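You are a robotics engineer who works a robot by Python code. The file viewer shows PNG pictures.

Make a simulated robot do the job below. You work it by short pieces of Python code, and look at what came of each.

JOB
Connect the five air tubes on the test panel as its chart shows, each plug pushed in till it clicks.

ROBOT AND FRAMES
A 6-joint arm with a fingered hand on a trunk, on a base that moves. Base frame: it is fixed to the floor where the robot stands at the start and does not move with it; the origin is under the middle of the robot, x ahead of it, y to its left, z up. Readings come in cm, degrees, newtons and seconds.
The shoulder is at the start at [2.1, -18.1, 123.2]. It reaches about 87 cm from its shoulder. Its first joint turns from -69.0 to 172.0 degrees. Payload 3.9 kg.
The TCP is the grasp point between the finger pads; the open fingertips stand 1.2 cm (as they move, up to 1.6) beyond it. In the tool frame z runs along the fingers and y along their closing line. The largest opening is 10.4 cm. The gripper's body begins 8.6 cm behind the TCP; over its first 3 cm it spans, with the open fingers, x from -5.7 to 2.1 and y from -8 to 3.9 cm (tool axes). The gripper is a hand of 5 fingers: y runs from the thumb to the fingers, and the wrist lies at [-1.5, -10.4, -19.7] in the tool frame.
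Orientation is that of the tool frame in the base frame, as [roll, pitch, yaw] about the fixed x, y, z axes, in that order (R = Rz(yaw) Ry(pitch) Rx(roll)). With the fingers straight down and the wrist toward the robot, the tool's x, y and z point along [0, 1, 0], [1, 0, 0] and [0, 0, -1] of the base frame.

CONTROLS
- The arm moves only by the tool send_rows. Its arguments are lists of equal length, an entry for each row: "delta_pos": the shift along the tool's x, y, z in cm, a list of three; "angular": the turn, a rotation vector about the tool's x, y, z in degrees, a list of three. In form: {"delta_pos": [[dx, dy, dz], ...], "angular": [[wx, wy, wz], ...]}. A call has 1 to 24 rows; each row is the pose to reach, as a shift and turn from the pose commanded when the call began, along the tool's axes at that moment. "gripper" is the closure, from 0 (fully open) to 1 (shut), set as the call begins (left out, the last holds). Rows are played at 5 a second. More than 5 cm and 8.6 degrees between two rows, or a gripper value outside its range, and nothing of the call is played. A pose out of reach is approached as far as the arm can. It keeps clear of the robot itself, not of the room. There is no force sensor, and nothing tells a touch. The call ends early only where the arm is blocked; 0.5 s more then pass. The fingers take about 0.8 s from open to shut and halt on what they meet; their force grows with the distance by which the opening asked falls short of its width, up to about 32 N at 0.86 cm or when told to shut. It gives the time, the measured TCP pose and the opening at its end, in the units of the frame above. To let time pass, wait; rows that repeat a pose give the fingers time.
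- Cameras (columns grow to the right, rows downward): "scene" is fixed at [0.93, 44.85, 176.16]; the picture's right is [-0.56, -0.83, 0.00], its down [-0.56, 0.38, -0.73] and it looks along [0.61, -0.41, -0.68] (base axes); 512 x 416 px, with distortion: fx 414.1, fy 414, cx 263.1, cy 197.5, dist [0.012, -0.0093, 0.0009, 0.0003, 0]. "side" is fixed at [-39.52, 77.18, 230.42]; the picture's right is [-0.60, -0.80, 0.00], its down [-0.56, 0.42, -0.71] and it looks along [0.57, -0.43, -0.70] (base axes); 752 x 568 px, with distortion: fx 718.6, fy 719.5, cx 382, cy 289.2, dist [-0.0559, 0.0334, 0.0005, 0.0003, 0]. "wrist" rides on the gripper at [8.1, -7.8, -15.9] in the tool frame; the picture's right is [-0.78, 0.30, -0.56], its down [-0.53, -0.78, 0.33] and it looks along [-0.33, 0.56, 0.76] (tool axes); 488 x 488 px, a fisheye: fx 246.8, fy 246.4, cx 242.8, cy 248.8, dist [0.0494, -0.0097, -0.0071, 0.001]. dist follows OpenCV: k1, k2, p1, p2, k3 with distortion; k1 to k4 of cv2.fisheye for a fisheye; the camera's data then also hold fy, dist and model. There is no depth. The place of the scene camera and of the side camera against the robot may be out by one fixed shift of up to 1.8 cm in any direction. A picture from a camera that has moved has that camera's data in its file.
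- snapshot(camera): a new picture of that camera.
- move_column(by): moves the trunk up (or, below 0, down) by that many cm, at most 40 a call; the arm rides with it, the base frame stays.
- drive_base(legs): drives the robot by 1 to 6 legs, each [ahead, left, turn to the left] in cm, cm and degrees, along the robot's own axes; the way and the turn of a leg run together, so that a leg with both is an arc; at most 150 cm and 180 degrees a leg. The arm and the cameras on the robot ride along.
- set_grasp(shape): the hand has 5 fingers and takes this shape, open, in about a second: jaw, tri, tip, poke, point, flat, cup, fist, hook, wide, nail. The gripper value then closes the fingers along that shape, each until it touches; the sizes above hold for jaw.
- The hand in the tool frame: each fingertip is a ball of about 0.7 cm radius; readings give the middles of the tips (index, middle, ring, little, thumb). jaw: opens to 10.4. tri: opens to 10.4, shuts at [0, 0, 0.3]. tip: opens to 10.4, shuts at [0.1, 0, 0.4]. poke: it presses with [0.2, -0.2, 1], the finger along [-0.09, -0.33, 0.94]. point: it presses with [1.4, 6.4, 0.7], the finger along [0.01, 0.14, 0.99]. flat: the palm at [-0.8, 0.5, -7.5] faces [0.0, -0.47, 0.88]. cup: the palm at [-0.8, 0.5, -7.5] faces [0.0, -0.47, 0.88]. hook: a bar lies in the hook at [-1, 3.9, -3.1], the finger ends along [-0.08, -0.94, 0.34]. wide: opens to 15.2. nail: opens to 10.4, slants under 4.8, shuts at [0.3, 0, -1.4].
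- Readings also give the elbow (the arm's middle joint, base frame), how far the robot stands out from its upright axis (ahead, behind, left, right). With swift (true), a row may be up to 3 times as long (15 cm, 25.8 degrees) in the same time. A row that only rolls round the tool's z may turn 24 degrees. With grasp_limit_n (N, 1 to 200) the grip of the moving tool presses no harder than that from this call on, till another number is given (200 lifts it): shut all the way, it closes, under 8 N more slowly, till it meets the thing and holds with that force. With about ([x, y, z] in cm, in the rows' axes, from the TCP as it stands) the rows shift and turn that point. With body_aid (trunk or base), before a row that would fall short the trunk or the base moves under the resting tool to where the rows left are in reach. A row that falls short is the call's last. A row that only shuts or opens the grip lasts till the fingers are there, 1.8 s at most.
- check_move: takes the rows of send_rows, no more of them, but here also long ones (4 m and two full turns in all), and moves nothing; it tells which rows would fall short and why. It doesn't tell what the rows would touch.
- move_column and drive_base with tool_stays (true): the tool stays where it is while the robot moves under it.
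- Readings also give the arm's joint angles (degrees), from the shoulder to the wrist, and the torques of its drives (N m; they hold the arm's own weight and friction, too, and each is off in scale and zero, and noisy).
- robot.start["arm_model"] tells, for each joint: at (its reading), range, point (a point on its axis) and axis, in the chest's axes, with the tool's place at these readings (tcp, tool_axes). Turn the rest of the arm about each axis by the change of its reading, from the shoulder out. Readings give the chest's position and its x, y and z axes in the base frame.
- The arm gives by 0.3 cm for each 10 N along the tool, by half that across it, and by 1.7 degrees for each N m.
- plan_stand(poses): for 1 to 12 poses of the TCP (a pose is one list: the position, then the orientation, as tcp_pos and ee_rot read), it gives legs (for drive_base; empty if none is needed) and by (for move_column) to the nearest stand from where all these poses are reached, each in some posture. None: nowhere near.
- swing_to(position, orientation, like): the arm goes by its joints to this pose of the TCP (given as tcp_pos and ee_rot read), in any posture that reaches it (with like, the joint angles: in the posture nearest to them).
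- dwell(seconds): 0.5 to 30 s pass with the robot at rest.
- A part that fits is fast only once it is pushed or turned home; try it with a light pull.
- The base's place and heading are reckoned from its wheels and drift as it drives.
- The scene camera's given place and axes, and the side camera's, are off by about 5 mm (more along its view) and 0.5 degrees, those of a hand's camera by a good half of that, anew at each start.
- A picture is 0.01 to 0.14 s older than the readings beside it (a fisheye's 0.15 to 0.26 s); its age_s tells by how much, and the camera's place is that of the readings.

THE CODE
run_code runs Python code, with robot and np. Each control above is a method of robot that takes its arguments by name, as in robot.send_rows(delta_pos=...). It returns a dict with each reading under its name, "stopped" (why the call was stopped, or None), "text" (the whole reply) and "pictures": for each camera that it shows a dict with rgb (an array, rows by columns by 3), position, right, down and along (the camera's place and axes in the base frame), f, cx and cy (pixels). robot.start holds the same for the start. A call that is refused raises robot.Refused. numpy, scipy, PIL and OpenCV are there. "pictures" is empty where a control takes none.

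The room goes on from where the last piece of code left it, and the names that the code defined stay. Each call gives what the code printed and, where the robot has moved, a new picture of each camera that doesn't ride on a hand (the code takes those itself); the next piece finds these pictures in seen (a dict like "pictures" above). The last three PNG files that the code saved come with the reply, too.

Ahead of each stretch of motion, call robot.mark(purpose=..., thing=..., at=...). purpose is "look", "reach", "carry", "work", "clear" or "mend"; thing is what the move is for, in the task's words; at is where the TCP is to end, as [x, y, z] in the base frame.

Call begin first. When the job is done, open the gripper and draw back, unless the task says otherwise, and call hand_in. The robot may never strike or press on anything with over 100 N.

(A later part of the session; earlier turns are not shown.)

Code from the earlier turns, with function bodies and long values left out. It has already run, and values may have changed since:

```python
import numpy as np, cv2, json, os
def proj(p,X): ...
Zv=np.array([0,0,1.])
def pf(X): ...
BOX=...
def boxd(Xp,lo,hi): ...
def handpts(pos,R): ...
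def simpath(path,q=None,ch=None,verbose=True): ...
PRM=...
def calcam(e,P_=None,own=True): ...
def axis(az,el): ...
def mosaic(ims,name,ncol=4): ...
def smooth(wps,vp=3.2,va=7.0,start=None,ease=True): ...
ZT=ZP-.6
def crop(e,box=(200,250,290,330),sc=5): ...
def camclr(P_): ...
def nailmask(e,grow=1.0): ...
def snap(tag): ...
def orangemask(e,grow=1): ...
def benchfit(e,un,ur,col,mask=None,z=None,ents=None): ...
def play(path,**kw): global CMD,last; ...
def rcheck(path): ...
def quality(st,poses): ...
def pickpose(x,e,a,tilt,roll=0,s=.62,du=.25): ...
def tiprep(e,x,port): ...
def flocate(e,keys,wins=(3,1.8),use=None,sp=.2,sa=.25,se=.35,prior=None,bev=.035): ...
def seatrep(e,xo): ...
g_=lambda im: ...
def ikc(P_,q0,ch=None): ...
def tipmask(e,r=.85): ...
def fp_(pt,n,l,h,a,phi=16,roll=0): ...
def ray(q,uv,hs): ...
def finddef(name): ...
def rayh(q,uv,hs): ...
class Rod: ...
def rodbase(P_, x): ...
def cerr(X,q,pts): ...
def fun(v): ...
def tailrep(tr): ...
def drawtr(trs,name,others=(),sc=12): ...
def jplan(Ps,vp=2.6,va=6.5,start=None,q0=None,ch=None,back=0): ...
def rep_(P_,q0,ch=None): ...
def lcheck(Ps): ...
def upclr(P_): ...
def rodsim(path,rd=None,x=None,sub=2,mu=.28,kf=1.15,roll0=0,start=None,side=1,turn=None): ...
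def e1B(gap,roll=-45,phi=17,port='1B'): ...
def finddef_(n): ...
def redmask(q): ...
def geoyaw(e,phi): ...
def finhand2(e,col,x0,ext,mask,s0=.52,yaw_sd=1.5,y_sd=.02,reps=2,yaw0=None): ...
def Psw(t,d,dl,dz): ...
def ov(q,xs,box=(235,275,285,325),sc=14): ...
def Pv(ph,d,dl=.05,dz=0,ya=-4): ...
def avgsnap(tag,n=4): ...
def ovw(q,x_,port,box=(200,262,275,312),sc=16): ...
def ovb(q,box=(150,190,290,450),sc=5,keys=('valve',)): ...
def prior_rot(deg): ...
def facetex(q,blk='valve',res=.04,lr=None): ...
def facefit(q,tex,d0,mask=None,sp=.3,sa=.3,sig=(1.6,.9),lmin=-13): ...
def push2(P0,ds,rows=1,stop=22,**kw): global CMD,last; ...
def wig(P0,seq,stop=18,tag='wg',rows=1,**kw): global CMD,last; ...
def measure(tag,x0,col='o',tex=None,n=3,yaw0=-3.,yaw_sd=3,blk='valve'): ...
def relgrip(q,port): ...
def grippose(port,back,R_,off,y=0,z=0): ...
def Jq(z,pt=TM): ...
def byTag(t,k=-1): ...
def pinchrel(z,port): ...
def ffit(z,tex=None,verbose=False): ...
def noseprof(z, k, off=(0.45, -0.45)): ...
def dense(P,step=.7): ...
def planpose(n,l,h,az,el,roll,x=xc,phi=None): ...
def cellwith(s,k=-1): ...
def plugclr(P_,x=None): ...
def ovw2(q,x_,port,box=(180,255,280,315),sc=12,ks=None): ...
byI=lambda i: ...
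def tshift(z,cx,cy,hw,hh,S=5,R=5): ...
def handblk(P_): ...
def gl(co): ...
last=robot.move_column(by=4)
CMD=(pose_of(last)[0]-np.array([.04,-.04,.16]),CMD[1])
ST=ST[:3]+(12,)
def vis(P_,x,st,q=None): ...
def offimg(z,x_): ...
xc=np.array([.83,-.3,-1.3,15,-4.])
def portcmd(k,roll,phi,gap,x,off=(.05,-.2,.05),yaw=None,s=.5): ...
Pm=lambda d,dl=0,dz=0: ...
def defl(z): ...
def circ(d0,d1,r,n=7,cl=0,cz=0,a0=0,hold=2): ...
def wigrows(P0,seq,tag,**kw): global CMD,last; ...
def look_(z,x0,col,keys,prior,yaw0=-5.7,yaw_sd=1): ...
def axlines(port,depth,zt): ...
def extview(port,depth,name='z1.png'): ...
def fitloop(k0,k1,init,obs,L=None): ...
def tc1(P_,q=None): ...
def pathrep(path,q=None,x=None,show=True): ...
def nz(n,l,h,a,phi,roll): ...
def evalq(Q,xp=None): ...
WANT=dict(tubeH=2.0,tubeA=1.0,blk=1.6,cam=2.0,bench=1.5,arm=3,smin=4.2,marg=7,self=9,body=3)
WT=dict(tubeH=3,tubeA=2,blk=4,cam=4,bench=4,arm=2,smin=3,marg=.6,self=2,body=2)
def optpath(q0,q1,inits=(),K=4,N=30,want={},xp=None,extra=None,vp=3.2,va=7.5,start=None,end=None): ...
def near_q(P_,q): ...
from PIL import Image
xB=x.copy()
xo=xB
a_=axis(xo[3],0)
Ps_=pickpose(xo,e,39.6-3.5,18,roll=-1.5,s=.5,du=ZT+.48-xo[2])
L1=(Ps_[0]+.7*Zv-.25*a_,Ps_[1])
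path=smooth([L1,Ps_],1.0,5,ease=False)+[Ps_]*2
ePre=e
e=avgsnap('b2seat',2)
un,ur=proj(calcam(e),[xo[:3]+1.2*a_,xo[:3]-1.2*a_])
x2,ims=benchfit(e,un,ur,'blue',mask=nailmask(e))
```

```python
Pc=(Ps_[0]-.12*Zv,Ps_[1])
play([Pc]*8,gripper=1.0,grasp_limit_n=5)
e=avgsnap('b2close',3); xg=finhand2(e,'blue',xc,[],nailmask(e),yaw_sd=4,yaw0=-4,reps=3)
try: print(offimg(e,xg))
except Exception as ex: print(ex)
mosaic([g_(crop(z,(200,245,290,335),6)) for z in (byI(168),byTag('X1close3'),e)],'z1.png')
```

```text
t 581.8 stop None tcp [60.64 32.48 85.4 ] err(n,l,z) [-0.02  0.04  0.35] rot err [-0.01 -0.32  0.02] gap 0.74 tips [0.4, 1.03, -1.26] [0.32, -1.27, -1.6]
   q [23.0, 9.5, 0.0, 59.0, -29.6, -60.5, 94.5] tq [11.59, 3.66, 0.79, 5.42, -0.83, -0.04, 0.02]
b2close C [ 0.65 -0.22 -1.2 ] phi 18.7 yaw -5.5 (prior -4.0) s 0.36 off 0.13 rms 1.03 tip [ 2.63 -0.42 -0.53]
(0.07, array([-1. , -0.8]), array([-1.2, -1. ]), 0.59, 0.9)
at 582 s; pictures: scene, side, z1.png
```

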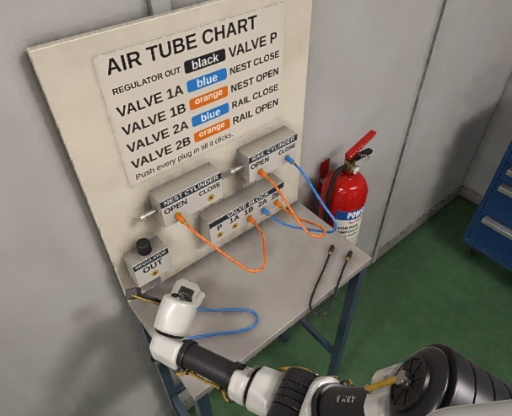

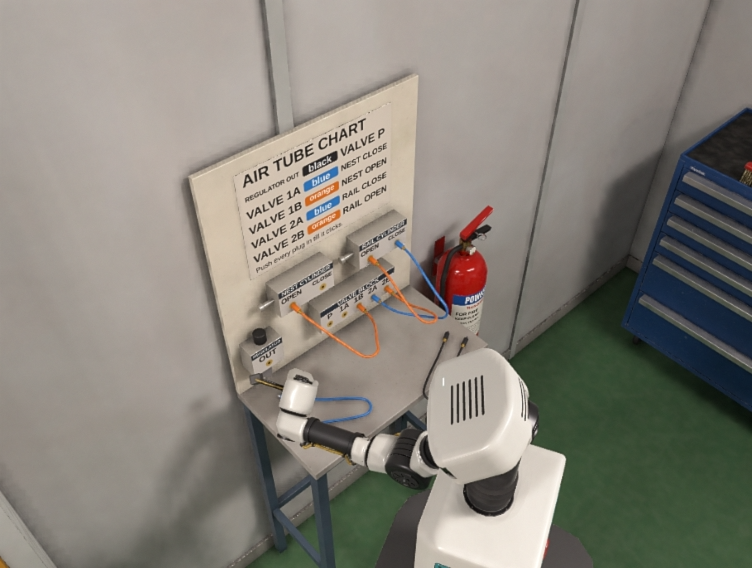

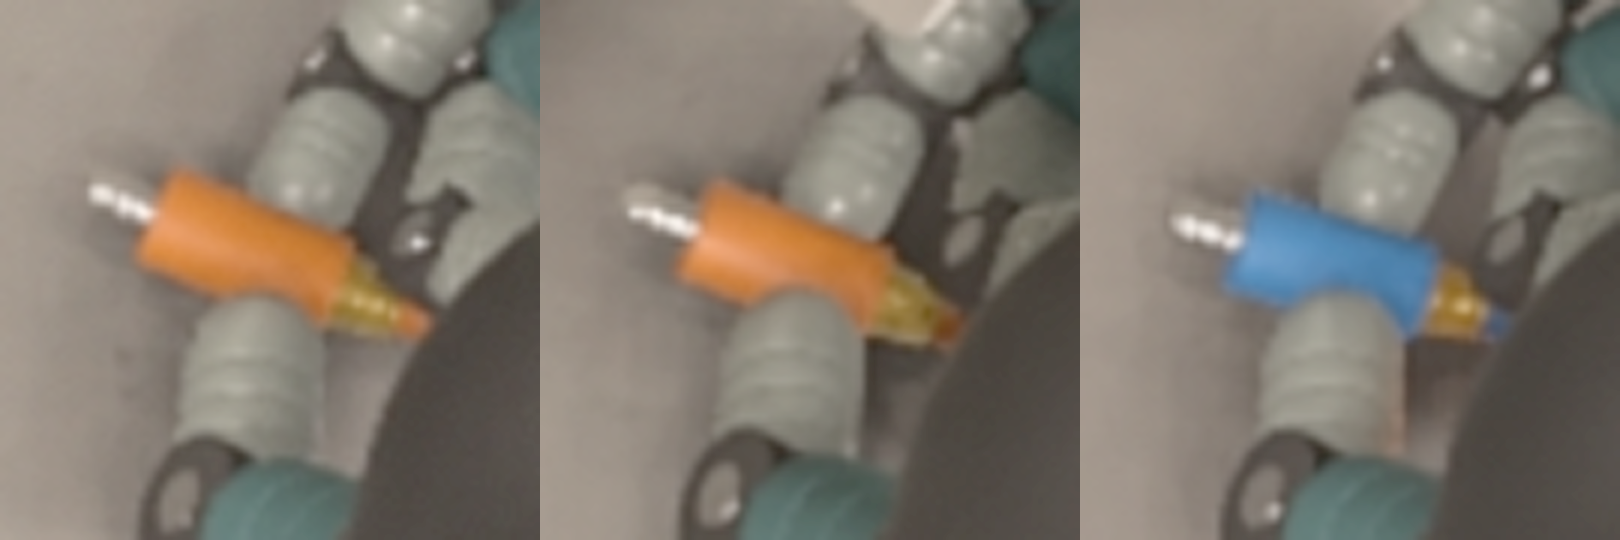

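```python
port='1A'; xcb=xg.copy()
for roll in (-34,-38,-42,-46):
    for phi in (18,22,26):
        PE=portcmd(port,roll,phi,1.1,xcb,off=(-.05,-.1,0),yaw=-6,s=.4); PEe=portcmd(port,roll,phi,-1.0,xcb,off=(-.05,-.1,0),yaw=-6,s=.4)
        sc,qq=quality(ST,[PE,PEe]); print(roll,phi,sc.round(1),qq[0].round(0),'tube',tc1(PE,qq[0]),tc1(PEe,qq[1]),'hand',handblk(PEe),'cam',camclr(PEe))
print(WANT,WT)
```

```text
-34 18 [12.4  6.3] [ 34.  21.   0.  34. -58. -83. 126.] tube (0.8, 'o2', 2) (1.4, 'o2', 'arm10') hand (0.0, 'valve') cam ('nest', np.float64(0.28))
-34 22 [17.  10.5] [ 31.  21.   0.  39. -58. -81. 128.] tube (0.5, 'o2', 2) (1.5, 'o2', 'arm10') hand (0.1, 'valve') cam ('nest', np.float64(0.24))
-34 26 [21.7 15. ] [ 28.  21.   0.  42. -59. -80. 130.] tube (0.3, 'o2', 2) (1.5, 'o2', 'arm10') hand (0.1, 'valve') cam ('nest', np.float64(0.43))
-38 18 [16.2  5.2] [ 36.  20.   0.  29. -62. -83. 129.] tube (1.6, 'o2', 2) (2.8, 'o2', 'arm10') hand (0.1, 'valve') cam ('panel', np.float64(0.36))
-38 22 [20.  11.8] [ 32.  20.   0.  34. -63. -81. 131.] tube (1.3, 'o2', 2) (2.5, 'o2', 19) hand (0.1, 'valve') cam ('nest', np.float64(1.44))
-38 26 [22.  15.4] [ 29.  21.   0.  38. -64. -79. 133.] tube (1.1, 'o2', 2) (2.1, 'o2', 19) hand (0.1, 'valve') cam ('nest', np.float64(1.62))
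-42 18 [ 13.8 -50. ] [ 38.  20.   0.  23. -67. -83. 133.] tube (2.1, 'o2', 19) (3.1, 'o2', 19) hand (0.1, 'valve') cam ('panel', np.float64(0.36))
-42 22 [17.2  5.8] [ 34.  20.   0.  29. -68. -81. 134.] tube (1.7, 'o2', 19) (2.7, 'o2', 19) hand (0.2, 'valve') cam ('reg', np.float64(0.98))
-42 26 [19.6 11.5] [ 31.  20.   0.  33. -69. -80. 136.] tube (1.3, 'o2', 19) (2.2, 'o2', 19) hand (0.2, 'valve') cam ('reg', np.float64(0.82))
-46 18 [  8.9 -50. ] [ 41.  19.   0.  15. -73. -83. 138.] tube (2.3, 'o2', 19) (3.2, 'o2', 19) hand (0.2, 'valve') cam ('panel', np.float64(0.36))
-46 22 [ 13.6 -50. ] [ 36.  19.   0.  22. -73. -82. 138.] tube (1.8, 'o2', 19) (2.8, 'o2', 19) hand (0.3, 'valve') cam ('reg', np.float64(0.47))
-46 26 [15.9  4.7] [ 32.  20.   0.  28. -74. -80. 139.] tube (1.4, 'o2', 19) (2.4, 'o2', 19) hand (0.3, 'valve') cam ('reg', np.float64(0.34))
{'tubeH': 2.0, 'tubeA': 1.0, 'blk': 1.6, 'cam': 2.0, 'bench': 1.5, 'arm': 3, 'smin': 4.2, 'marg': 7, 'self': 9, 'body': 3} {'tubeH': 3, 'tubeA': 2, 'blk': 4, 'cam': 4, 'bench': 4, 'arm': 2, 'smin': 3, 'marg': 0.6, 'self': 2, 'body': 2}
at 582 s; pictures: none, as the robot has not moved
```

```python
ROLL=-38
PEe=portcmd(port,ROLL,24,-.9,xcb,off=(0,0,0),yaw=-6,s=.4)
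hp,hr=handpts(PEe[0][None],PEe[1][None]); X=pf(hp[0]); d=boxd(X,*BOX['valve'])-hr; o=np.argsort(d)[:6]; print([(int(i),round(float(d[i]),2),(PEe[1].T@(hp[0][i]-PEe[0])).round(1),float(np.ravel(hr)[i])) for i in o])
PE=portcmd(port,ROLL,24,1.1,xcb,off=(-.05,-.1,0),yaw=-6,s=.4); sc,qq=quality(ST,[PE])
w0=(Pc[0]+1.1*Zv-.7*a_,Pc[1]); q0,_=ikc(w0,last['joint angles'])
mid=planpose(-6,7,6,15,2,-22); qm,_=ikc(mid,q0)
body=optpath(q0,qq[0],inits=[[],[qm]],end=PE,xp=xcb,start=w0,vp=2.8,va=6.5)
carry=smooth([w0],.9,7,start=Pc,ease=False)+body+[PE]*3
rows,qn=pathrep(carry); print([plugclr(p,xcb)[0] for p in carry])
```

```text
[(11, 0.26, array([ 0.3, -4.3, -1.9]), 1.0), (10, 1.18, array([ 0.2, -4.2, -4.2]), 1.1), (12, 1.4, array([ 0.3,  3.7, -2.3]), 0.85), (9, 1.66, array([-0. , -3.8, -6.8]), 1.9), (13, 2.08, array([ 0.5,  4.5, -4.6]), 1.0), (6, 2.42, array([ 0.8,  2. , -8. ]), 1.5)]
cost 3.9 {'tubeH': 1.4, 'tubeA': 2.5, 'blk': 0.7, 'cam': 1.4, 'bench': 0.7, 'arm': 6.2, 'smin': 5.3, 'marg': 33.3, 'self': 12.5, 'body': 4.5}
q_end [ 30.  21.  37. -63. -80. 131.] err 0.00 armclr 5.7 handclr 0.3 smin 5.5 maxstep 5 margin 33
[-4.  17.3  0.9] [40.   3.  -1.5] smin 8.5 (8.8, 'o2', 'arm10') (3.0, 'reg') cam 5.6 self 13
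[-4.2 17.1  1.5] [40.   3.  -1.5] smin 8.7 (8.5, 'o2', 'arm10') (3.1, 'reg') cam 5.7 self 12
[-4.2 16.6  1.7] [39.1  2.8 -2.4] smin 8.7 (8.4, 'o2', 'arm10') (3.1, 'reg') cam 5.5 self 13
[-4.2 15.2  2.3] [36.6  2.3 -4.7] smin 8.7 (8.2, 'o2', 'arm10') (3.5, 'reg') cam 5.1 self 13
[-4.2 13.2  3.2] [33.2  1.9 -8.2] smin 8.7 (7.8, 'o2', 3) (4.5, 'reg') cam 4.7 self 13
[-4.2 11.2  4.1] [ 29.7   1.7 -11.7] smin 8.6 (6.7, 'o2', 3) (4.6, 'valve') cam 4.4 self 13
[-4.1  9.2  5. ] [ 26.2   1.8 -15.2] smin 8.5 (5.6, 'o2', 3) (3.3, 'valve') cam 4.2 self 14
[-4.1  7.2  5.8] [ 22.7   2.  -18.8] smin 8.3 (4.5, 'o2', 3) (2.9, 'valve') cam 4.0 self 14
[-4.2  5.2  6.7] [ 19.3   2.5 -22.3] smin 8.1 (3.5, 'o2', 3) (2.8, 'valve') cam 3.7 self 14
[-4.2  3.2  7.7] [ 16.    3.3 -25.7] smin 7.8 (2.6, 'o2', 3) (3.1, 'valve') cam 3.3 self 14
[-4.2  1.2  8.6] [ 12.8   4.3 -29.1] smin 7.5 (1.9, 'o2', 3) (3.2, 'knob') cam 2.9 self 14
[-4.  -0.8  9.5] [  9.7   5.5 -32.5] smin 7.0 (1.6, 'o2', 3) (2.7, 'reg') cam 2.5 self 15
[-3.7 -2.8 10.4] [  6.8   6.8 -35.8] smin 6.3 (1.4, 'o2', 2) (2.3, 'reg') cam 2.0 self 15
[-3.5 -4.2 11.1] [  4.8   7.9 -38.2] smin 5.7 (1.2, 'o2', 2) (2.3, 'nest') cam 2.0 self 15
[-3.4 -4.8 11.4] [  4.    8.3 -39.1] smin 5.5 (1.2, 'o2', 2) (2.2, 'nest') cam 2.0 self 15
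[-3.4 -4.8 11.4] [  4.    8.3 -39.1] smin 5.5 (1.2, 'o2', 2) (2.2, 'nest') cam 2.0 self 15
[-3.4 -4.8 11.4] [  4.    8.3 -39.1] smin 5.5 (1.2, 'o2', 2) (2.2, 'nest') cam 2.0 self 15
[-3.4 -4.8 11.4] [  4.    8.3 -39.1] smin 5.5 (1.2, 'o2', 2) (2.2, 'nest') cam 2.0 self 15
[4.0, 3.8, 3.6, 3.2, 3.5, 5.0, 6.3, 6.0, 4.1, 2.5, 1.7, 1.4, 1.1, 0.8, 0.7, 0.7, 0.7, 0.7]
at 582 s; pictures: none, as the robot has not moved
```

```python
t=rcheck(carry); assert 'every row' in t
robot.mark(purpose='carry',thing='blue plug to port VALVE 1A',at=list(map(float,PE[0])))
play(carry,gripper=1.0,grasp_limit_n=12)
e0=snap('1A_pre'); e0['rings']={}
Image.fromarray(e0['rgb']).resize((976,976),Image.LANCZOS).save('w.png')
flocate(e0,['valve','nest'],prior=[0,0,0,0,0,0],wins=(4,2.5,1.8),sp=.3)
xa=finhand2(e0,'blue',xcb,[],nailmask(e0)|orangemask(e0,0),yaw_sd=6,yaw0=-6,reps=2); tiprep(e0,xa,port)
e=avgsnap('1A_a',2); flocate(e,['valve','nest'],prior=PRM[f"p{e0['i']}"],sp=.3)
xa=finhand2(e,'blue',xa,[],nailmask(e)|orangemask(e,0),yaw_sd=6,yaw0=-6,reps=2); tiprep(e,xa,port)
Image.fromarray(np.vstack([ovw2(z,z['x'],port) for z in (e0,e)])).save('z1.png')
```

```text
check: every row is in reach | fingertips at the last pose, as now bent (base frame): [[63.1, 9.3, 98.2], [60.1, 12.4, 99.9], [58.2, 12.6, 99.5], [57.0, 12.7, 99.5], [62.9, 11.3, 96.9]]
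t 585.6 stop None tcp [63.41  9.3  96.64] err(n,l,z) [ 0.02 -0.04  0.14] rot err [-0.12  0.23 -0.13] gap 0.62 tips [0.42, 0.96, -1.25] [0.29, -1.35, -1.45]
   q [29.3, 21.1, 0.0, 39.6, -62.4, -81.3, 129.8] tq [13.36, 8.02, 0.88, 5.94, -1.12, -0.36, 0.08]
flocate n 78 corr [-0.05  0.11 -0.07 -0.1  -0.11 -0.24] hand-cmd [-0.08  0.06  0.1 ] sd [0.03 0.03 0.04]
1A_pre C [ 0.8  -0.27 -1.3 ] phi 10.7 yaw 1.1 (prior -6.0) s 0.45 off -0.03 rms 1.67 tip [ 2.87 -0.23 -0.91]
tip-port [-1.09  0.39  0.76] dir left 2.4 up 14.6 deg
flocate n 78 corr [-0.03  0.04 -0.07 -0.07 -0.06 -0.25] hand-cmd [-0.07 -0.01  0.08] sd [0.03 0.03 0.04]
1A_a C [ 0.82 -0.26 -1.27] phi 9.8 yaw 2.8 (prior -6.0) s 0.47 off -0.00 rms 1.67 tip [ 2.88 -0.15 -0.92]
tip-port [-1.07  0.27  0.79] dir left 1.5 up 16.2 deg
at 586 s; pictures: scene, side, w.png, z1.png
```

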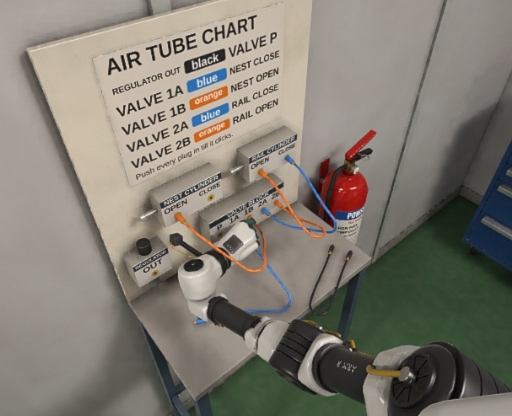

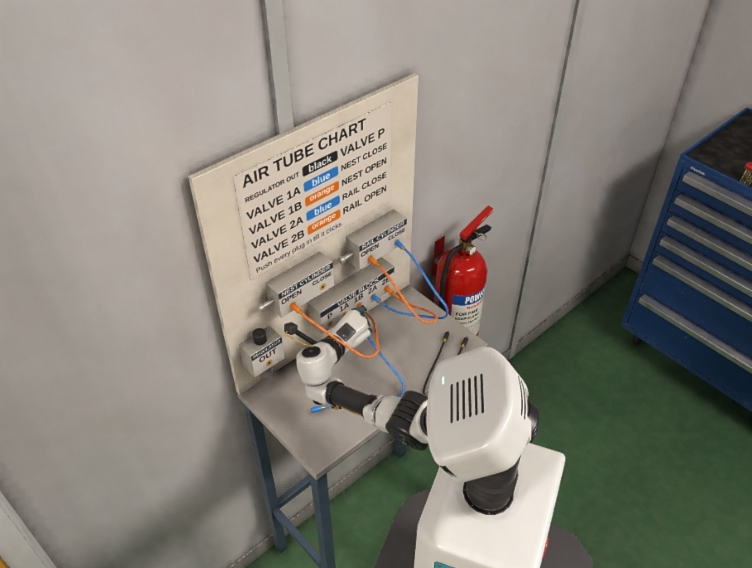

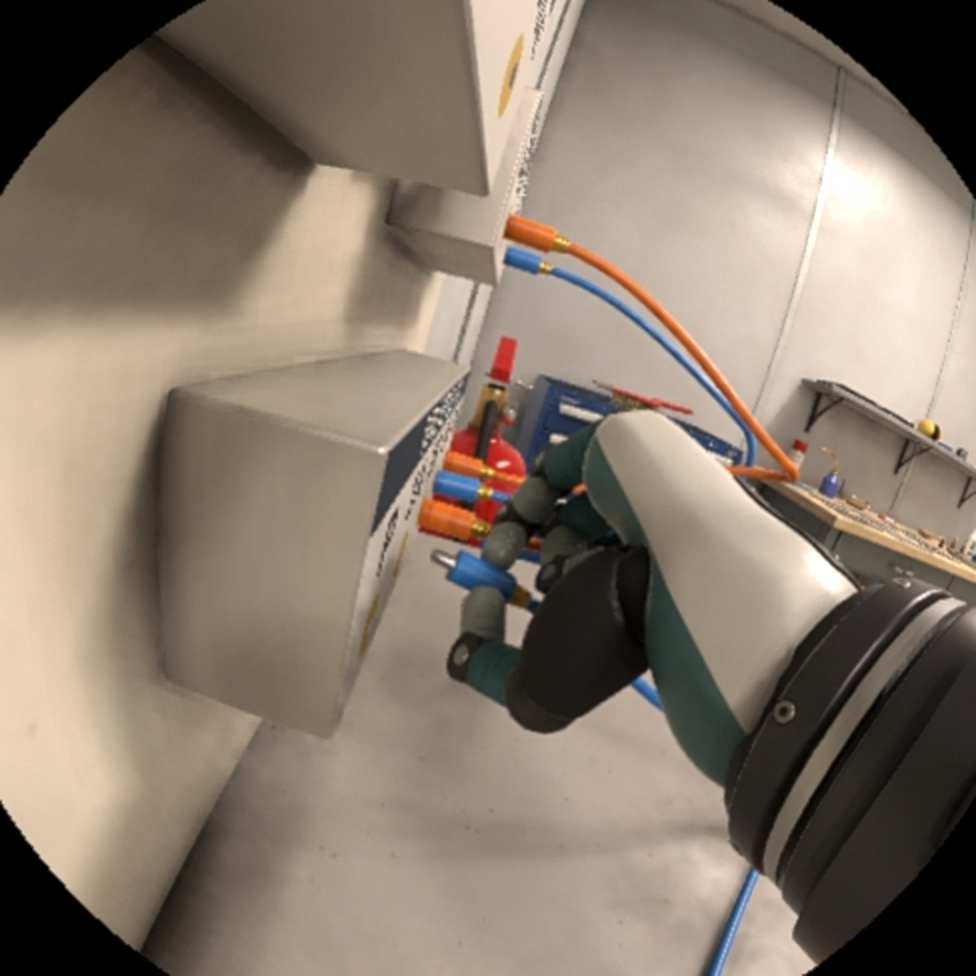

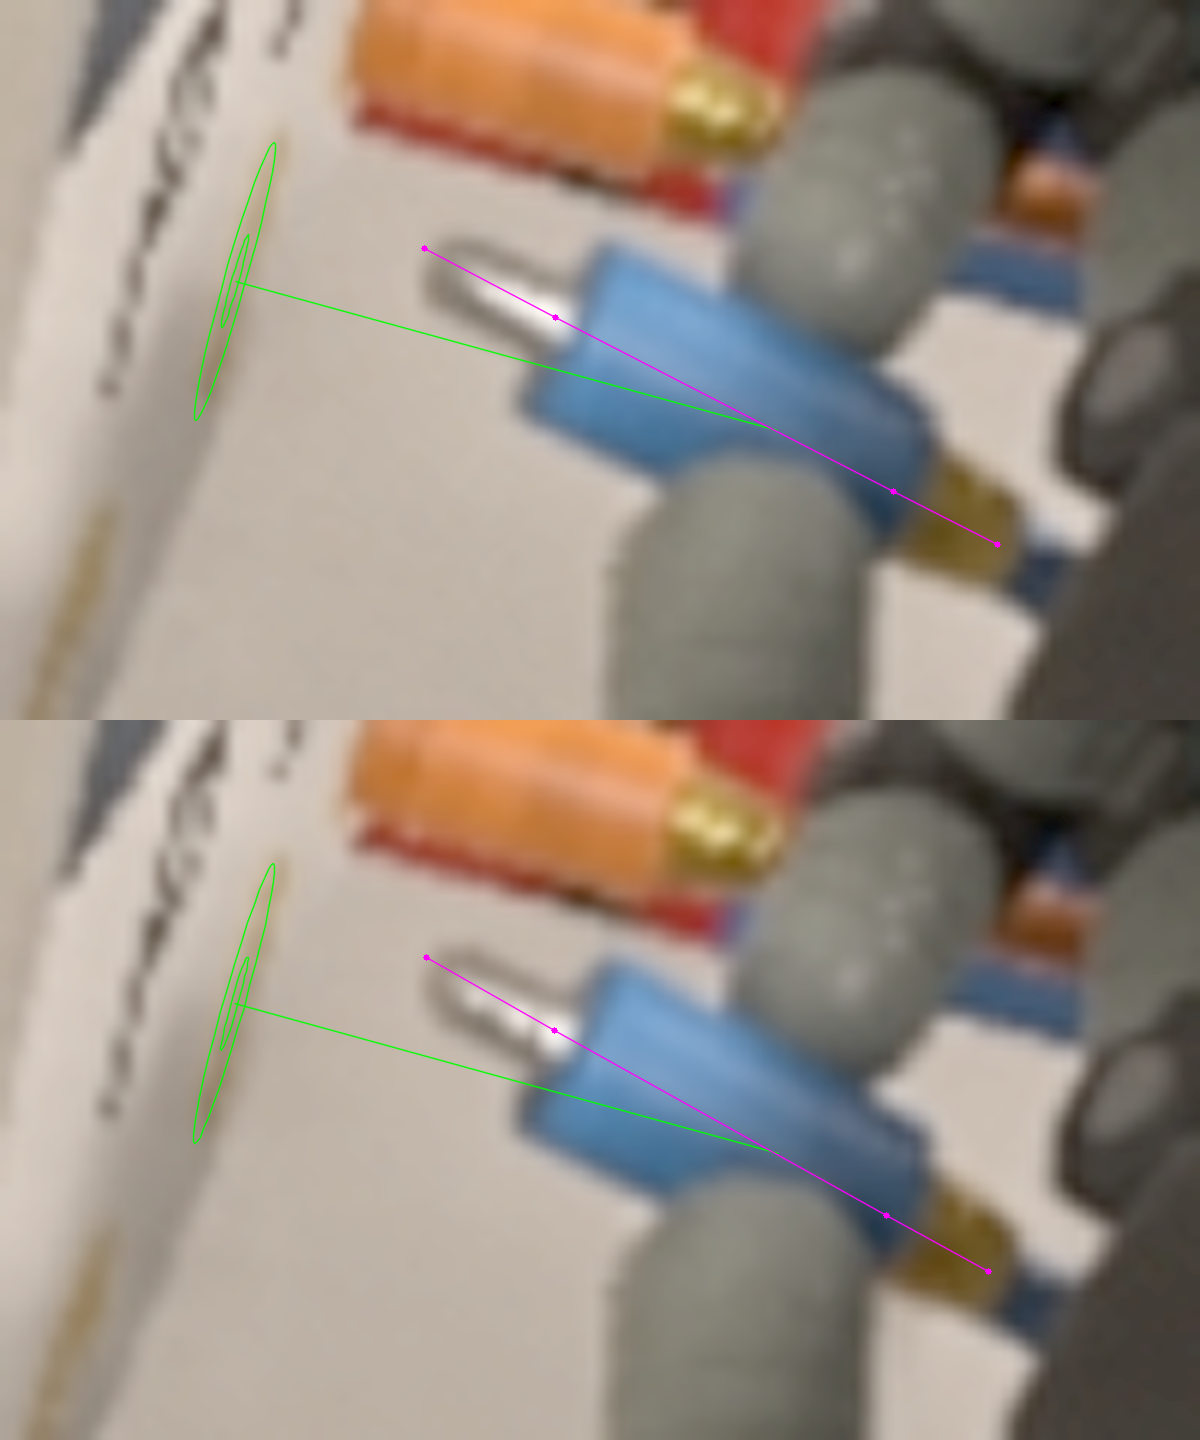

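```python
import inspect
print(finddef_('FView'))
print(finddef_('ovw2')); print(finddef_('tiprep')); print(finddef_('extview')); print(finddef_('measure')); print(finddef_('ffit'))
```

```text
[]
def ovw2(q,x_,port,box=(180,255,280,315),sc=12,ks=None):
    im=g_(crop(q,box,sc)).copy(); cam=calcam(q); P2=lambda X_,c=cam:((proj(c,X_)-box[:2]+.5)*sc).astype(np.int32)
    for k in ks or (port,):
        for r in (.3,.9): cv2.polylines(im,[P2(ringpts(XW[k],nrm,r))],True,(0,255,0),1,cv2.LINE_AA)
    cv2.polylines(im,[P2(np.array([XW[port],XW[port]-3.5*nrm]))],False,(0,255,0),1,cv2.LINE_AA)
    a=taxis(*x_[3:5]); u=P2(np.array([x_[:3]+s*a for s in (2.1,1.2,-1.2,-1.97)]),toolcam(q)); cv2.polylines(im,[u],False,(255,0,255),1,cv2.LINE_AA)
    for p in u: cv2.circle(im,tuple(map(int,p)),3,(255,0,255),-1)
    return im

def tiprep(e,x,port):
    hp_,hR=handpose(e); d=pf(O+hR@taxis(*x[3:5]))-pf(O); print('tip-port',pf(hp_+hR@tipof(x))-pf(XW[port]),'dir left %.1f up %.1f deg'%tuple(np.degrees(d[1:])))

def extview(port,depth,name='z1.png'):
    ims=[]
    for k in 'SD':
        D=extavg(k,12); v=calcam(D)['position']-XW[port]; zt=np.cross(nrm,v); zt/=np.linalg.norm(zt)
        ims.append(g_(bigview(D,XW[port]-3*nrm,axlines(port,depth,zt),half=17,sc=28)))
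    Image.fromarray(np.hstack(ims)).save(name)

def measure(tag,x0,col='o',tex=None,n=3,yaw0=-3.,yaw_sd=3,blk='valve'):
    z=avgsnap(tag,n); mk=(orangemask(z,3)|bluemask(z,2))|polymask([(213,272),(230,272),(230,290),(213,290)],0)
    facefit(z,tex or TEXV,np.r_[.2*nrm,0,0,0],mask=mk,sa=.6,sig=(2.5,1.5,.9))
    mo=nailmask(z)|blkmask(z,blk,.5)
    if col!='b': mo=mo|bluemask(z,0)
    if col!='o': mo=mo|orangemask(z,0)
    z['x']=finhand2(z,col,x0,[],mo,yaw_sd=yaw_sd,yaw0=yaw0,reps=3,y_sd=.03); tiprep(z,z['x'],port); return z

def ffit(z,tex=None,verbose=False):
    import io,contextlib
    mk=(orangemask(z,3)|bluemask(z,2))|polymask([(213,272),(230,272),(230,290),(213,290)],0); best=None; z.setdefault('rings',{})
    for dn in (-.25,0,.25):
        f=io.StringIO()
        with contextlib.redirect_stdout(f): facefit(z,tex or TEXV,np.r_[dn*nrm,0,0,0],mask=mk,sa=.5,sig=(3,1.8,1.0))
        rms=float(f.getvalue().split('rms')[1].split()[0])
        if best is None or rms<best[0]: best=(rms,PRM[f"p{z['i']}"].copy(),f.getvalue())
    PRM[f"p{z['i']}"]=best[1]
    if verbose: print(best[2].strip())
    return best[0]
at 586 s; pictures: none, as the robot has not moved
```

```python
print(cellwith('class FView')[:3000])
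z=measure('1A_b',xa,col='b',yaw0=-3,yaw_sd=6)
Image.fromarray(ovw2(z,z['x'],port)).save('z1.png')
print(z['tips'][0],z['tips'][4])
```

```text
print(cellwith('class FView')[:3000])
z=measure('1A_b',xa,col='b',yaw0=-3,yaw_sd=6)
Image.fromarray(ovw2(z,z['x'],port)).save('z1.png')
print(z['tips'][0],z['tips'][4])

facefit corr [-0.03  0.08 -0.3  -0.45  0.28 -0.01] rms 12.4 hand-cmd [-0.05 -0.03 -0.02] sd [0.02 0.05 0.04 0.13 0.07 0.05]
1A_b C [ 0.81 -0.26 -1.22] phi 6.0 yaw 1.9 (prior -3.0) s 0.47 off 0.08 rms 1.66 tip [ 2.9  -0.19 -1.  ]
tip-port [-1.06  0.35  0.71] dir left 4.9 up 18.0 deg
[ 0.42  0.96 -1.25] [ 0.29 -1.35 -1.45]
at 588 s; pictures: z1.png
```

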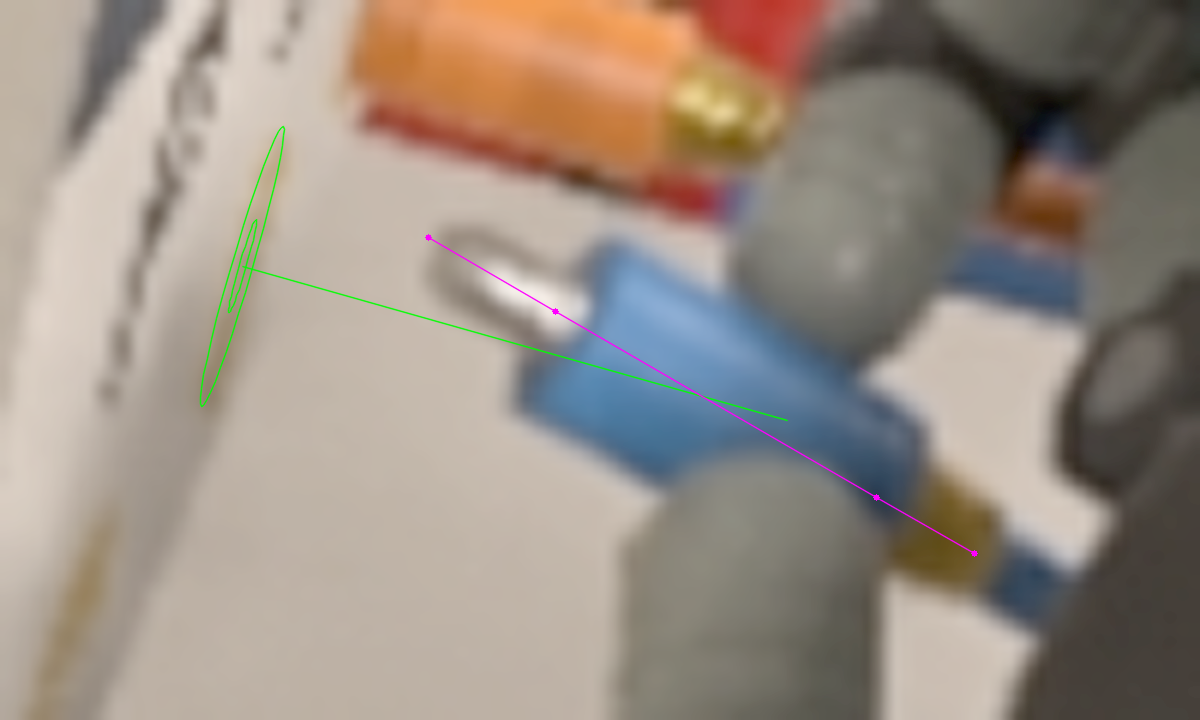

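```python
import linecache
cells=sorted([(int(fn[4:]),''.join(v[2])) for fn,v in linecache.cache.items() if fn.startswith('code') and fn[4:].isdigit() and len(v)>2])
for i,c in cells:
    if ("'1B" in c or '1B_' in c) and ('play(' in c or 'wigrows(' in c or 'send_rows' in c) and i>225 and i<262: print('#####',i); print(c[:1800])
```

```text
at 588 s; pictures: none, as the robot has not moved
```

```python
print(len(cells),cells[0][0],cells[-1][0])
for i,c in cells:
    if ('play(' in c or 'wigrows(' in c or 'send_rows' in c) and i>280: print(i,repr(c[:170]))
```

```text
econd orange tube',at=[float(v) for v in lift[-1][0]])\nplay(lift,gripper=1.0,grasp_limit_n=12)\ne=snap('b"
301 'def fp_(pt,n,l,h,a,phi=16,roll=0):\n    R_=toolR(axis(rel(a),0),phi,roll); return wf(n,l,ZT+h)-R_@np.array(pt,float)-dv,R_\ndv=np.array([.07,-.15,0.]); TH=[0.05,-3.4,.3]\npr'
302 'dv=np.array([.05,-.1,0.]); IX=[0.05,4.45,.38]\nA0=fp_(IX,-7.2,11.45,2.6,58,15,12); A1=fp_(IX,-7.2,11.45,.85,58,15,12); A2=fp_(IX,-3.9,9.4,.85,54,15,12)\np1=smooth([A0],2.6,'
303 "x,ims=benchfit(e,(216,292),(240,302),'b',mask=nailmask(e),z=ZP+.05); tq0=e['tq']; xb=x\nPg=pickpose(x,e,x[3]-AZ,18,roll=-1.5,s=.5,du=ZT+.52-x[2]); Pa=(Pg[0]+[0,0,1.5],Pg[1"
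304 "Pc=(Pg[0]-[0,0,.12]+.15*Pg[1]@np.array([0,-1,0]),Pg[1])\nqg=np.array(last['joint angles']); w0=(Pc[0]+[0,0,2.3]-.4*nrm,Pc[1]); q0,_=ikc(w0,qg)\nPt=np_(-7.5,1,42.5,-22,58,-2"
305 "robot.mark(purpose='carry',thing='blue tube, lifted clear of the second orange tube',at=[float(v) for v in lift[-1][0]])\nplay(lift,gripper=1.0,grasp_limit_n=20)\ne=snap('b"
308 "print([k for k,v in globals().items() if callable(v) and hasattr(v,'__code__') and 'fkw' in v.__code__.co_names])\nPt2=np_(-6,1,53.5,-22,77,-30); path=check([Pt2],vp=2.0,v"
314 'Ps1=[np_(-6,23.5,41,22,65,12),np_(-6,24,24,33,44,26)]\npath=jplan(Ps1,vp=2.3,va=6); rows,q=simpath(path); assert rows[:,9].min()>3 and rows[:,11].min()>2 and min(camclr(p)'
316 'fin=(-11.5,22.8,70)\nPs2=[np_(fin[0]+2,23.5,9,fin[2]-6,25,12),np_(fin[0],fin[1],2.6,fin[2],18),np_(fin[0],fin[1],.9,fin[2],18)]\npath=jplan(Ps2,vp=2.2,va=6); rows,q=simpath'
322 'H0=fp_(IX,-2.1,-4.0,3.2,22,27,13); H1=fp_(IX,-1.9,-4.0,.88,22,27,13); H2=fp_(IX,-6.5,-5.3,.88,20,20,13); H3=fp_(IX,-10.3,-4.8,.88,17,14,13); H4=fp_(IX,-12.4,-3.7,.88,15,1'
323 'IX=np.array([-.01,4.46,.41]); dv=np.array([.03,-.1,0.])\nB0=fp_(IX,-7.7,9.4,3.2,52,15,12); B1=fp_(IX,-7.6,9.4,.88,52,15,12); B2=fp_(IX,-5.1,8.2,.88,50,15,12); B3=fp_(IX,-2'
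324 "x,ims=benchfit(e,(236,269),(261,277),'o',mask=nailmask(e)|bluemask(e),z=ZP+.03); tq0=e['tq']; xo=x; mosaic(ims,'b.png')\naa=min(80,x[3]-AZ)\nL0=pickpose(x,e,aa,18,roll=-1.5"
325 'x=np.r_[wf(-5.58,7.93,ZP),rel(83),0]; xo=x; aa=74\nL0=pickpose(x,e,aa,18,roll=-1.5,s=-1.0,du=ZT+2.4-x[2]); L1=pickpose(x,e,aa,18,roll=-1.5,s=-1.0,du=ZT+.78-x[2]); L2=pickp'
327 'Pend=e1B(3.6,phi=20); Pend=(Pend[0]-np.array([.05,-.05,.05]),Pend[1])\nPs=[np_(-5.5,7,9.5,62,12,-3),np_(-6.5,2,12.5,30,14,-15),np_(-7,-5.5,12.3,8,18,-36),Pend]\ncarry=smoot'
330 "robot.mark(purpose='carry',thing='orange plug to port VALVE 1B',at=list(map(float,Pend[0])))\nplay(carry,gripper=1.0,grasp_limit_n=20)\ne=snap('o2_1B_pre'); print(e['tips']"
339 "xh=xh0=np.array([.83,-.255,-1.30,.8,-5.2]); e1_=e; ROLL=-45; port='1B'\ntiprep(e,xh,port)\nRm=toolRy(nrm,14.5,ROLL,-4.5)\nPm=lambda d:aim(e1_,xh,port,d,Rm,dl=-.08,dz=-.05)\np"
344 'xs0=xh0.copy(); xs0[:3]-=.11*taxis(*xs0[3:5])\ndef Pv(ph,d,dl=.05,dz=0,ya=-4): return aim(e1_,pivot(xs0,ph,ya,s=.39),port,d,toolRy(nrm,ph,ROLL,ya),dl=dl,dz=dz)\npath=[Pv(20'
350 'def push2(P0,ds,rows=1,stop=22,**kw):\n    global last,CMD\n    out=[]\n    for d in ds:\n        P_=(P0[0]+d*nrm,P0[1]); assert camclr(P_)[1]>-.45; last=robot.send_rows(**to'
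352 "def wig(P0,seq,stop=18,tag='wg',rows=1,**kw):\n    global last,CMD\n    out=[]\n    for d,dl,dz in seq:\n        P_=(P0[0]+d*nrm+dl*lft+dz*Zv,P0[1]); assert camclr(P_)[1]>-.4"
357 'TM=np.array([.33,-.2,-1.42])\ndef grippose(port,back,R_,off,y=0,z=0):\n    a=R_.T@nrm; yy=np.array([0,1.,0]); yy-=(yy@a)*a; yy/=np.linalg.norm(yy); zz=np.cross(a,yy)\n    re'
358 "robot.mark(purpose='work',thing='orange plug into port VALVE 1B till it clicks',at=list(map(float,Pg[0]+.6*nrm)))\nplay([Pg]*3,gripper=1.0,grasp_limit_n=200); qg=snap('1B_"
362 'def wigrows(P0,seq,tag):\n    global last,CMD\n    path=[(P0[0]+d*nrm+dl*lft+dz*Zv,P0[1]) for d,dl,dz in seq]; assert min(camclr(p_)[1] for p_ in path)>-.45\n    last=robot.'
364 'FE=[q7]; cl,cz=.24,.14\nth=np.radians(np.arange(0,361,60)); \nF=wigrows(Pg,[(1.0,.15,.11),(1.35,cl,cz)]+[(1.45,cl+.18*np.cos(t),cz+.18*np.sin(t)) for t in th]+[(1.45,cl,cz)'
365 "qP=avgsnap('1B_pull2',3)\nPz=(Pg[0]+.4*nrm+.03*lft+.05*Zv,Pg[1])\nrobot.mark(purpose='clear',thing='orange plug in port VALVE 1B',at=list(map(float,Pz[0])))\nplay([Pz]); pla"
366 "Rg2=toolRy(nrm,27,ROLL,-5.5)\nPg2=grippose('1B',2.2,Rg2,(.04,-.2,0.),y=0.,z=-.1)\nprint((pf(Pg2[0]+Pg2[1]@TM)-pf(XW['1B'])).round(2),(pf(CMD[0]+CMD[1]@TM)-pf(XW['1B'])).rou"
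367 "def noseprof(z,k,off=(.45,-.45)):\n    # colour along the plug's length at two lines beside the pin and on the axis\n    cam=calcam(z); ds=np.arange(-.4,.8,.02); I=z['rgb']"
373 "robot.mark(purpose='reach',thing='other orange plug (for NEST OPEN)',at=list(map(float,Pk[0])))\nplay(path)\ne=avgsnap('X1pre',3); EX=[extavg(k,3) for k in 'SD']\nImage.from"
375 "tq0=np.array(last['joint torques']); ePre=e\nPs_=pickpose(xo,e,47.5,18,roll=-1.5,s=.78,du=ZT+.56-xo[2])\npath=smooth([Ps_],1.0,5,ease=False)+[Ps_]*2; simpath(path)\nplay(pat"
376 "Pc=(Ps_[0]-.1*Zv,Ps_[1]); w0=(Pc[0]+2.0*Zv,Pc[1]); q0,_=ikc(w0,last['joint angles'])\ndef plugclr(P_,x=None):\n    x=xc if x is None else x; a=taxis(*x[3:5]); X=pf(P_[0]+np"
377 'play([Pc]*3,gripper=1.0,grasp_limit_n=5)\ne=avgsnap(\'X1close2\',2); detect(e); locate(e); flocate(e,[\'valve\'],prior=PRM[f"p{e[\'i\']}"]); xg=finhand2(e,\'o\',xc,[],nailmask(e),'
378 "xc=np.array([1.03,-.33,-1.17,18,-4.]); port='NO'\nPNO=portcmd('NO',ROLL,24,1.3,xc,off=(.05,-.1,.05))\ncarry=smooth([w0],1.0,7,start=Pc,ease=False)+jplan([planpose(-6,6,14,2"
382 'Pd=(Pc[0]+.2*Zv,Pc[1]); wd=(Pc[0]+1.8*Zv,Pc[1])\ndown=jplan([planpose(-6,6,14,27,4,16),wd],3.2,8)\ndown=down[:-1]+smooth([Pd],.8,7,start=down[-2],ease=False)+[Pd]\nrows,qn=s'
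398 "xo,ims=benchfit(e,(222,220),(240,236),'o'); a_=axis(xo[3],0)\nPk=pickpose(xo,e,22,18,roll=-1.5,s=.5,du=ZT+.52-xo[2]); Ppre=(Pk[0]+1.9*Zv-1.8*a_,Pk[1])\npath=jplan([Ppre],2."
399 "tq0=np.array(last['joint torques']); xo=xo2\nPs_=pickpose(xo,e,21.5,18,roll=-1.5,s=.5,du=ZT+.48-xo[2]); L1=(Ps_[0]+.7*Zv-.25*a_,Ps_[1])\npath=smooth([L1,Ps_],1.0,5,ease=Fal"
400 "Pc=(Ps_[0]-.12*Zv,Ps_[1])\nplay([Pc]*8,gripper=1.0,grasp_limit_n=5)\ne=avgsnap('X1close3',3); xg=finhand2(e,'o',xc,[],nailmask(e)|blkmask(e,'valve'),yaw_sd=4,yaw0=-4,reps=3"
401 "xc=np.array([.83,-.3,-1.3,15,-4.]); ROLL=58; port='NO'\ndef portcmd(k,roll,phi,gap,x,off=(.05,-.2,.05),yaw=None,s=.5):\n    xx=pivot(x,phi,x[4] if yaw is None else yaw,s=s)"
403 'e1_=e; xh=xh0=cands[0]*.85+cands[1]*.15; tiprep(e,xh,port)\nRm=toolRy(nrm,24.2,ROLL,-6)\nPm=lambda d,dl=0,dz=0:aim(e1_,xh,port,d,Rm,dl=-.06+dl,dz=.09+dz)\npath=[Pm(-.7),Pm(-'
405 'def circ(d0,d1,r,n=7,cl=0,cz=0,a0=0,hold=2):\n    th=np.radians(a0+np.arange(n)*360/(n-1)); rr=np.r_[.75,np.ones(n-2),.75]*r\n    return [(d0+(d1-d0)*i/(n-1),cl+rr[i]*np.co'
407 "F=wigrows(P0,circ(.95,1.55,.15,cl=-.06,hold=1),'NO2_t3',gripper=1.0,grasp_limit_n=200)\nif F<14: F=wigrows(P0,circ(1.65,2.1,.15,cl=-.05,hold=2),'NO2_t4')\ndl_=(CMD[0]-P0[0]"
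408 "F=wigrows(P0,[(.95,-.06,0),(.78,-.06,0),(.78,-.06,0),(.78,-.06,0)],'NO2_pull')\nif F<-4.5:\n    PIN=(P0[0]+1.15*nrm-.06*lft,P0[1]); P_=PIN; w1=(P_[0]-2.2*P_[1][:,2]-1.2*nrm"
414 "robot.mark(purpose='reach',thing='blue plug for VALVE 1A',at=list(map(float,Pk[0])))\nplay(path,gripper=.755)\ne=avgsnap('b2pre'); \ntry: flocate(e,['reg','valve'],sp=.3)\nex"
419 "tq0=np.array(last['joint torques']); xo=xB; a_=axis(xo[3],0)\nPs_=pickpose(xo,e,39.6-3.5,18,roll=-1.5,s=.5,du=ZT+.48-xo[2]); L1=(Ps_[0]+.7*Zv-.25*a_,Ps_[1])\npath=smooth([L"
420 "Pc=(Ps_[0]-.12*Zv,Ps_[1])\nplay([Pc]*8,gripper=1.0,grasp_limit_n=5)\ne=avgsnap('b2close',3); xg=finhand2(e,'blue',xc,[],nailmask(e),yaw_sd=4,yaw0=-4,reps=3)\ntry: print(offi"
423 "t=rcheck(carry); assert 'every row' in t\nrobot.mark(purpose='carry',thing='blue plug to port VALVE 1A',at=list(map(float,PE[0])))\nplay(carry,gripper=1.0,grasp_limit_n=12)"
426 "import linecache\ncells=sorted([(int(fn[4:]),''.join(v[2])) for fn,v in linecache.cache.items() if fn.startswith('code') and fn[4:].isdigit() and len(v)>2])\nfor i,c in cel"
at 588 s; pictures: none, as the robot has not moved
```

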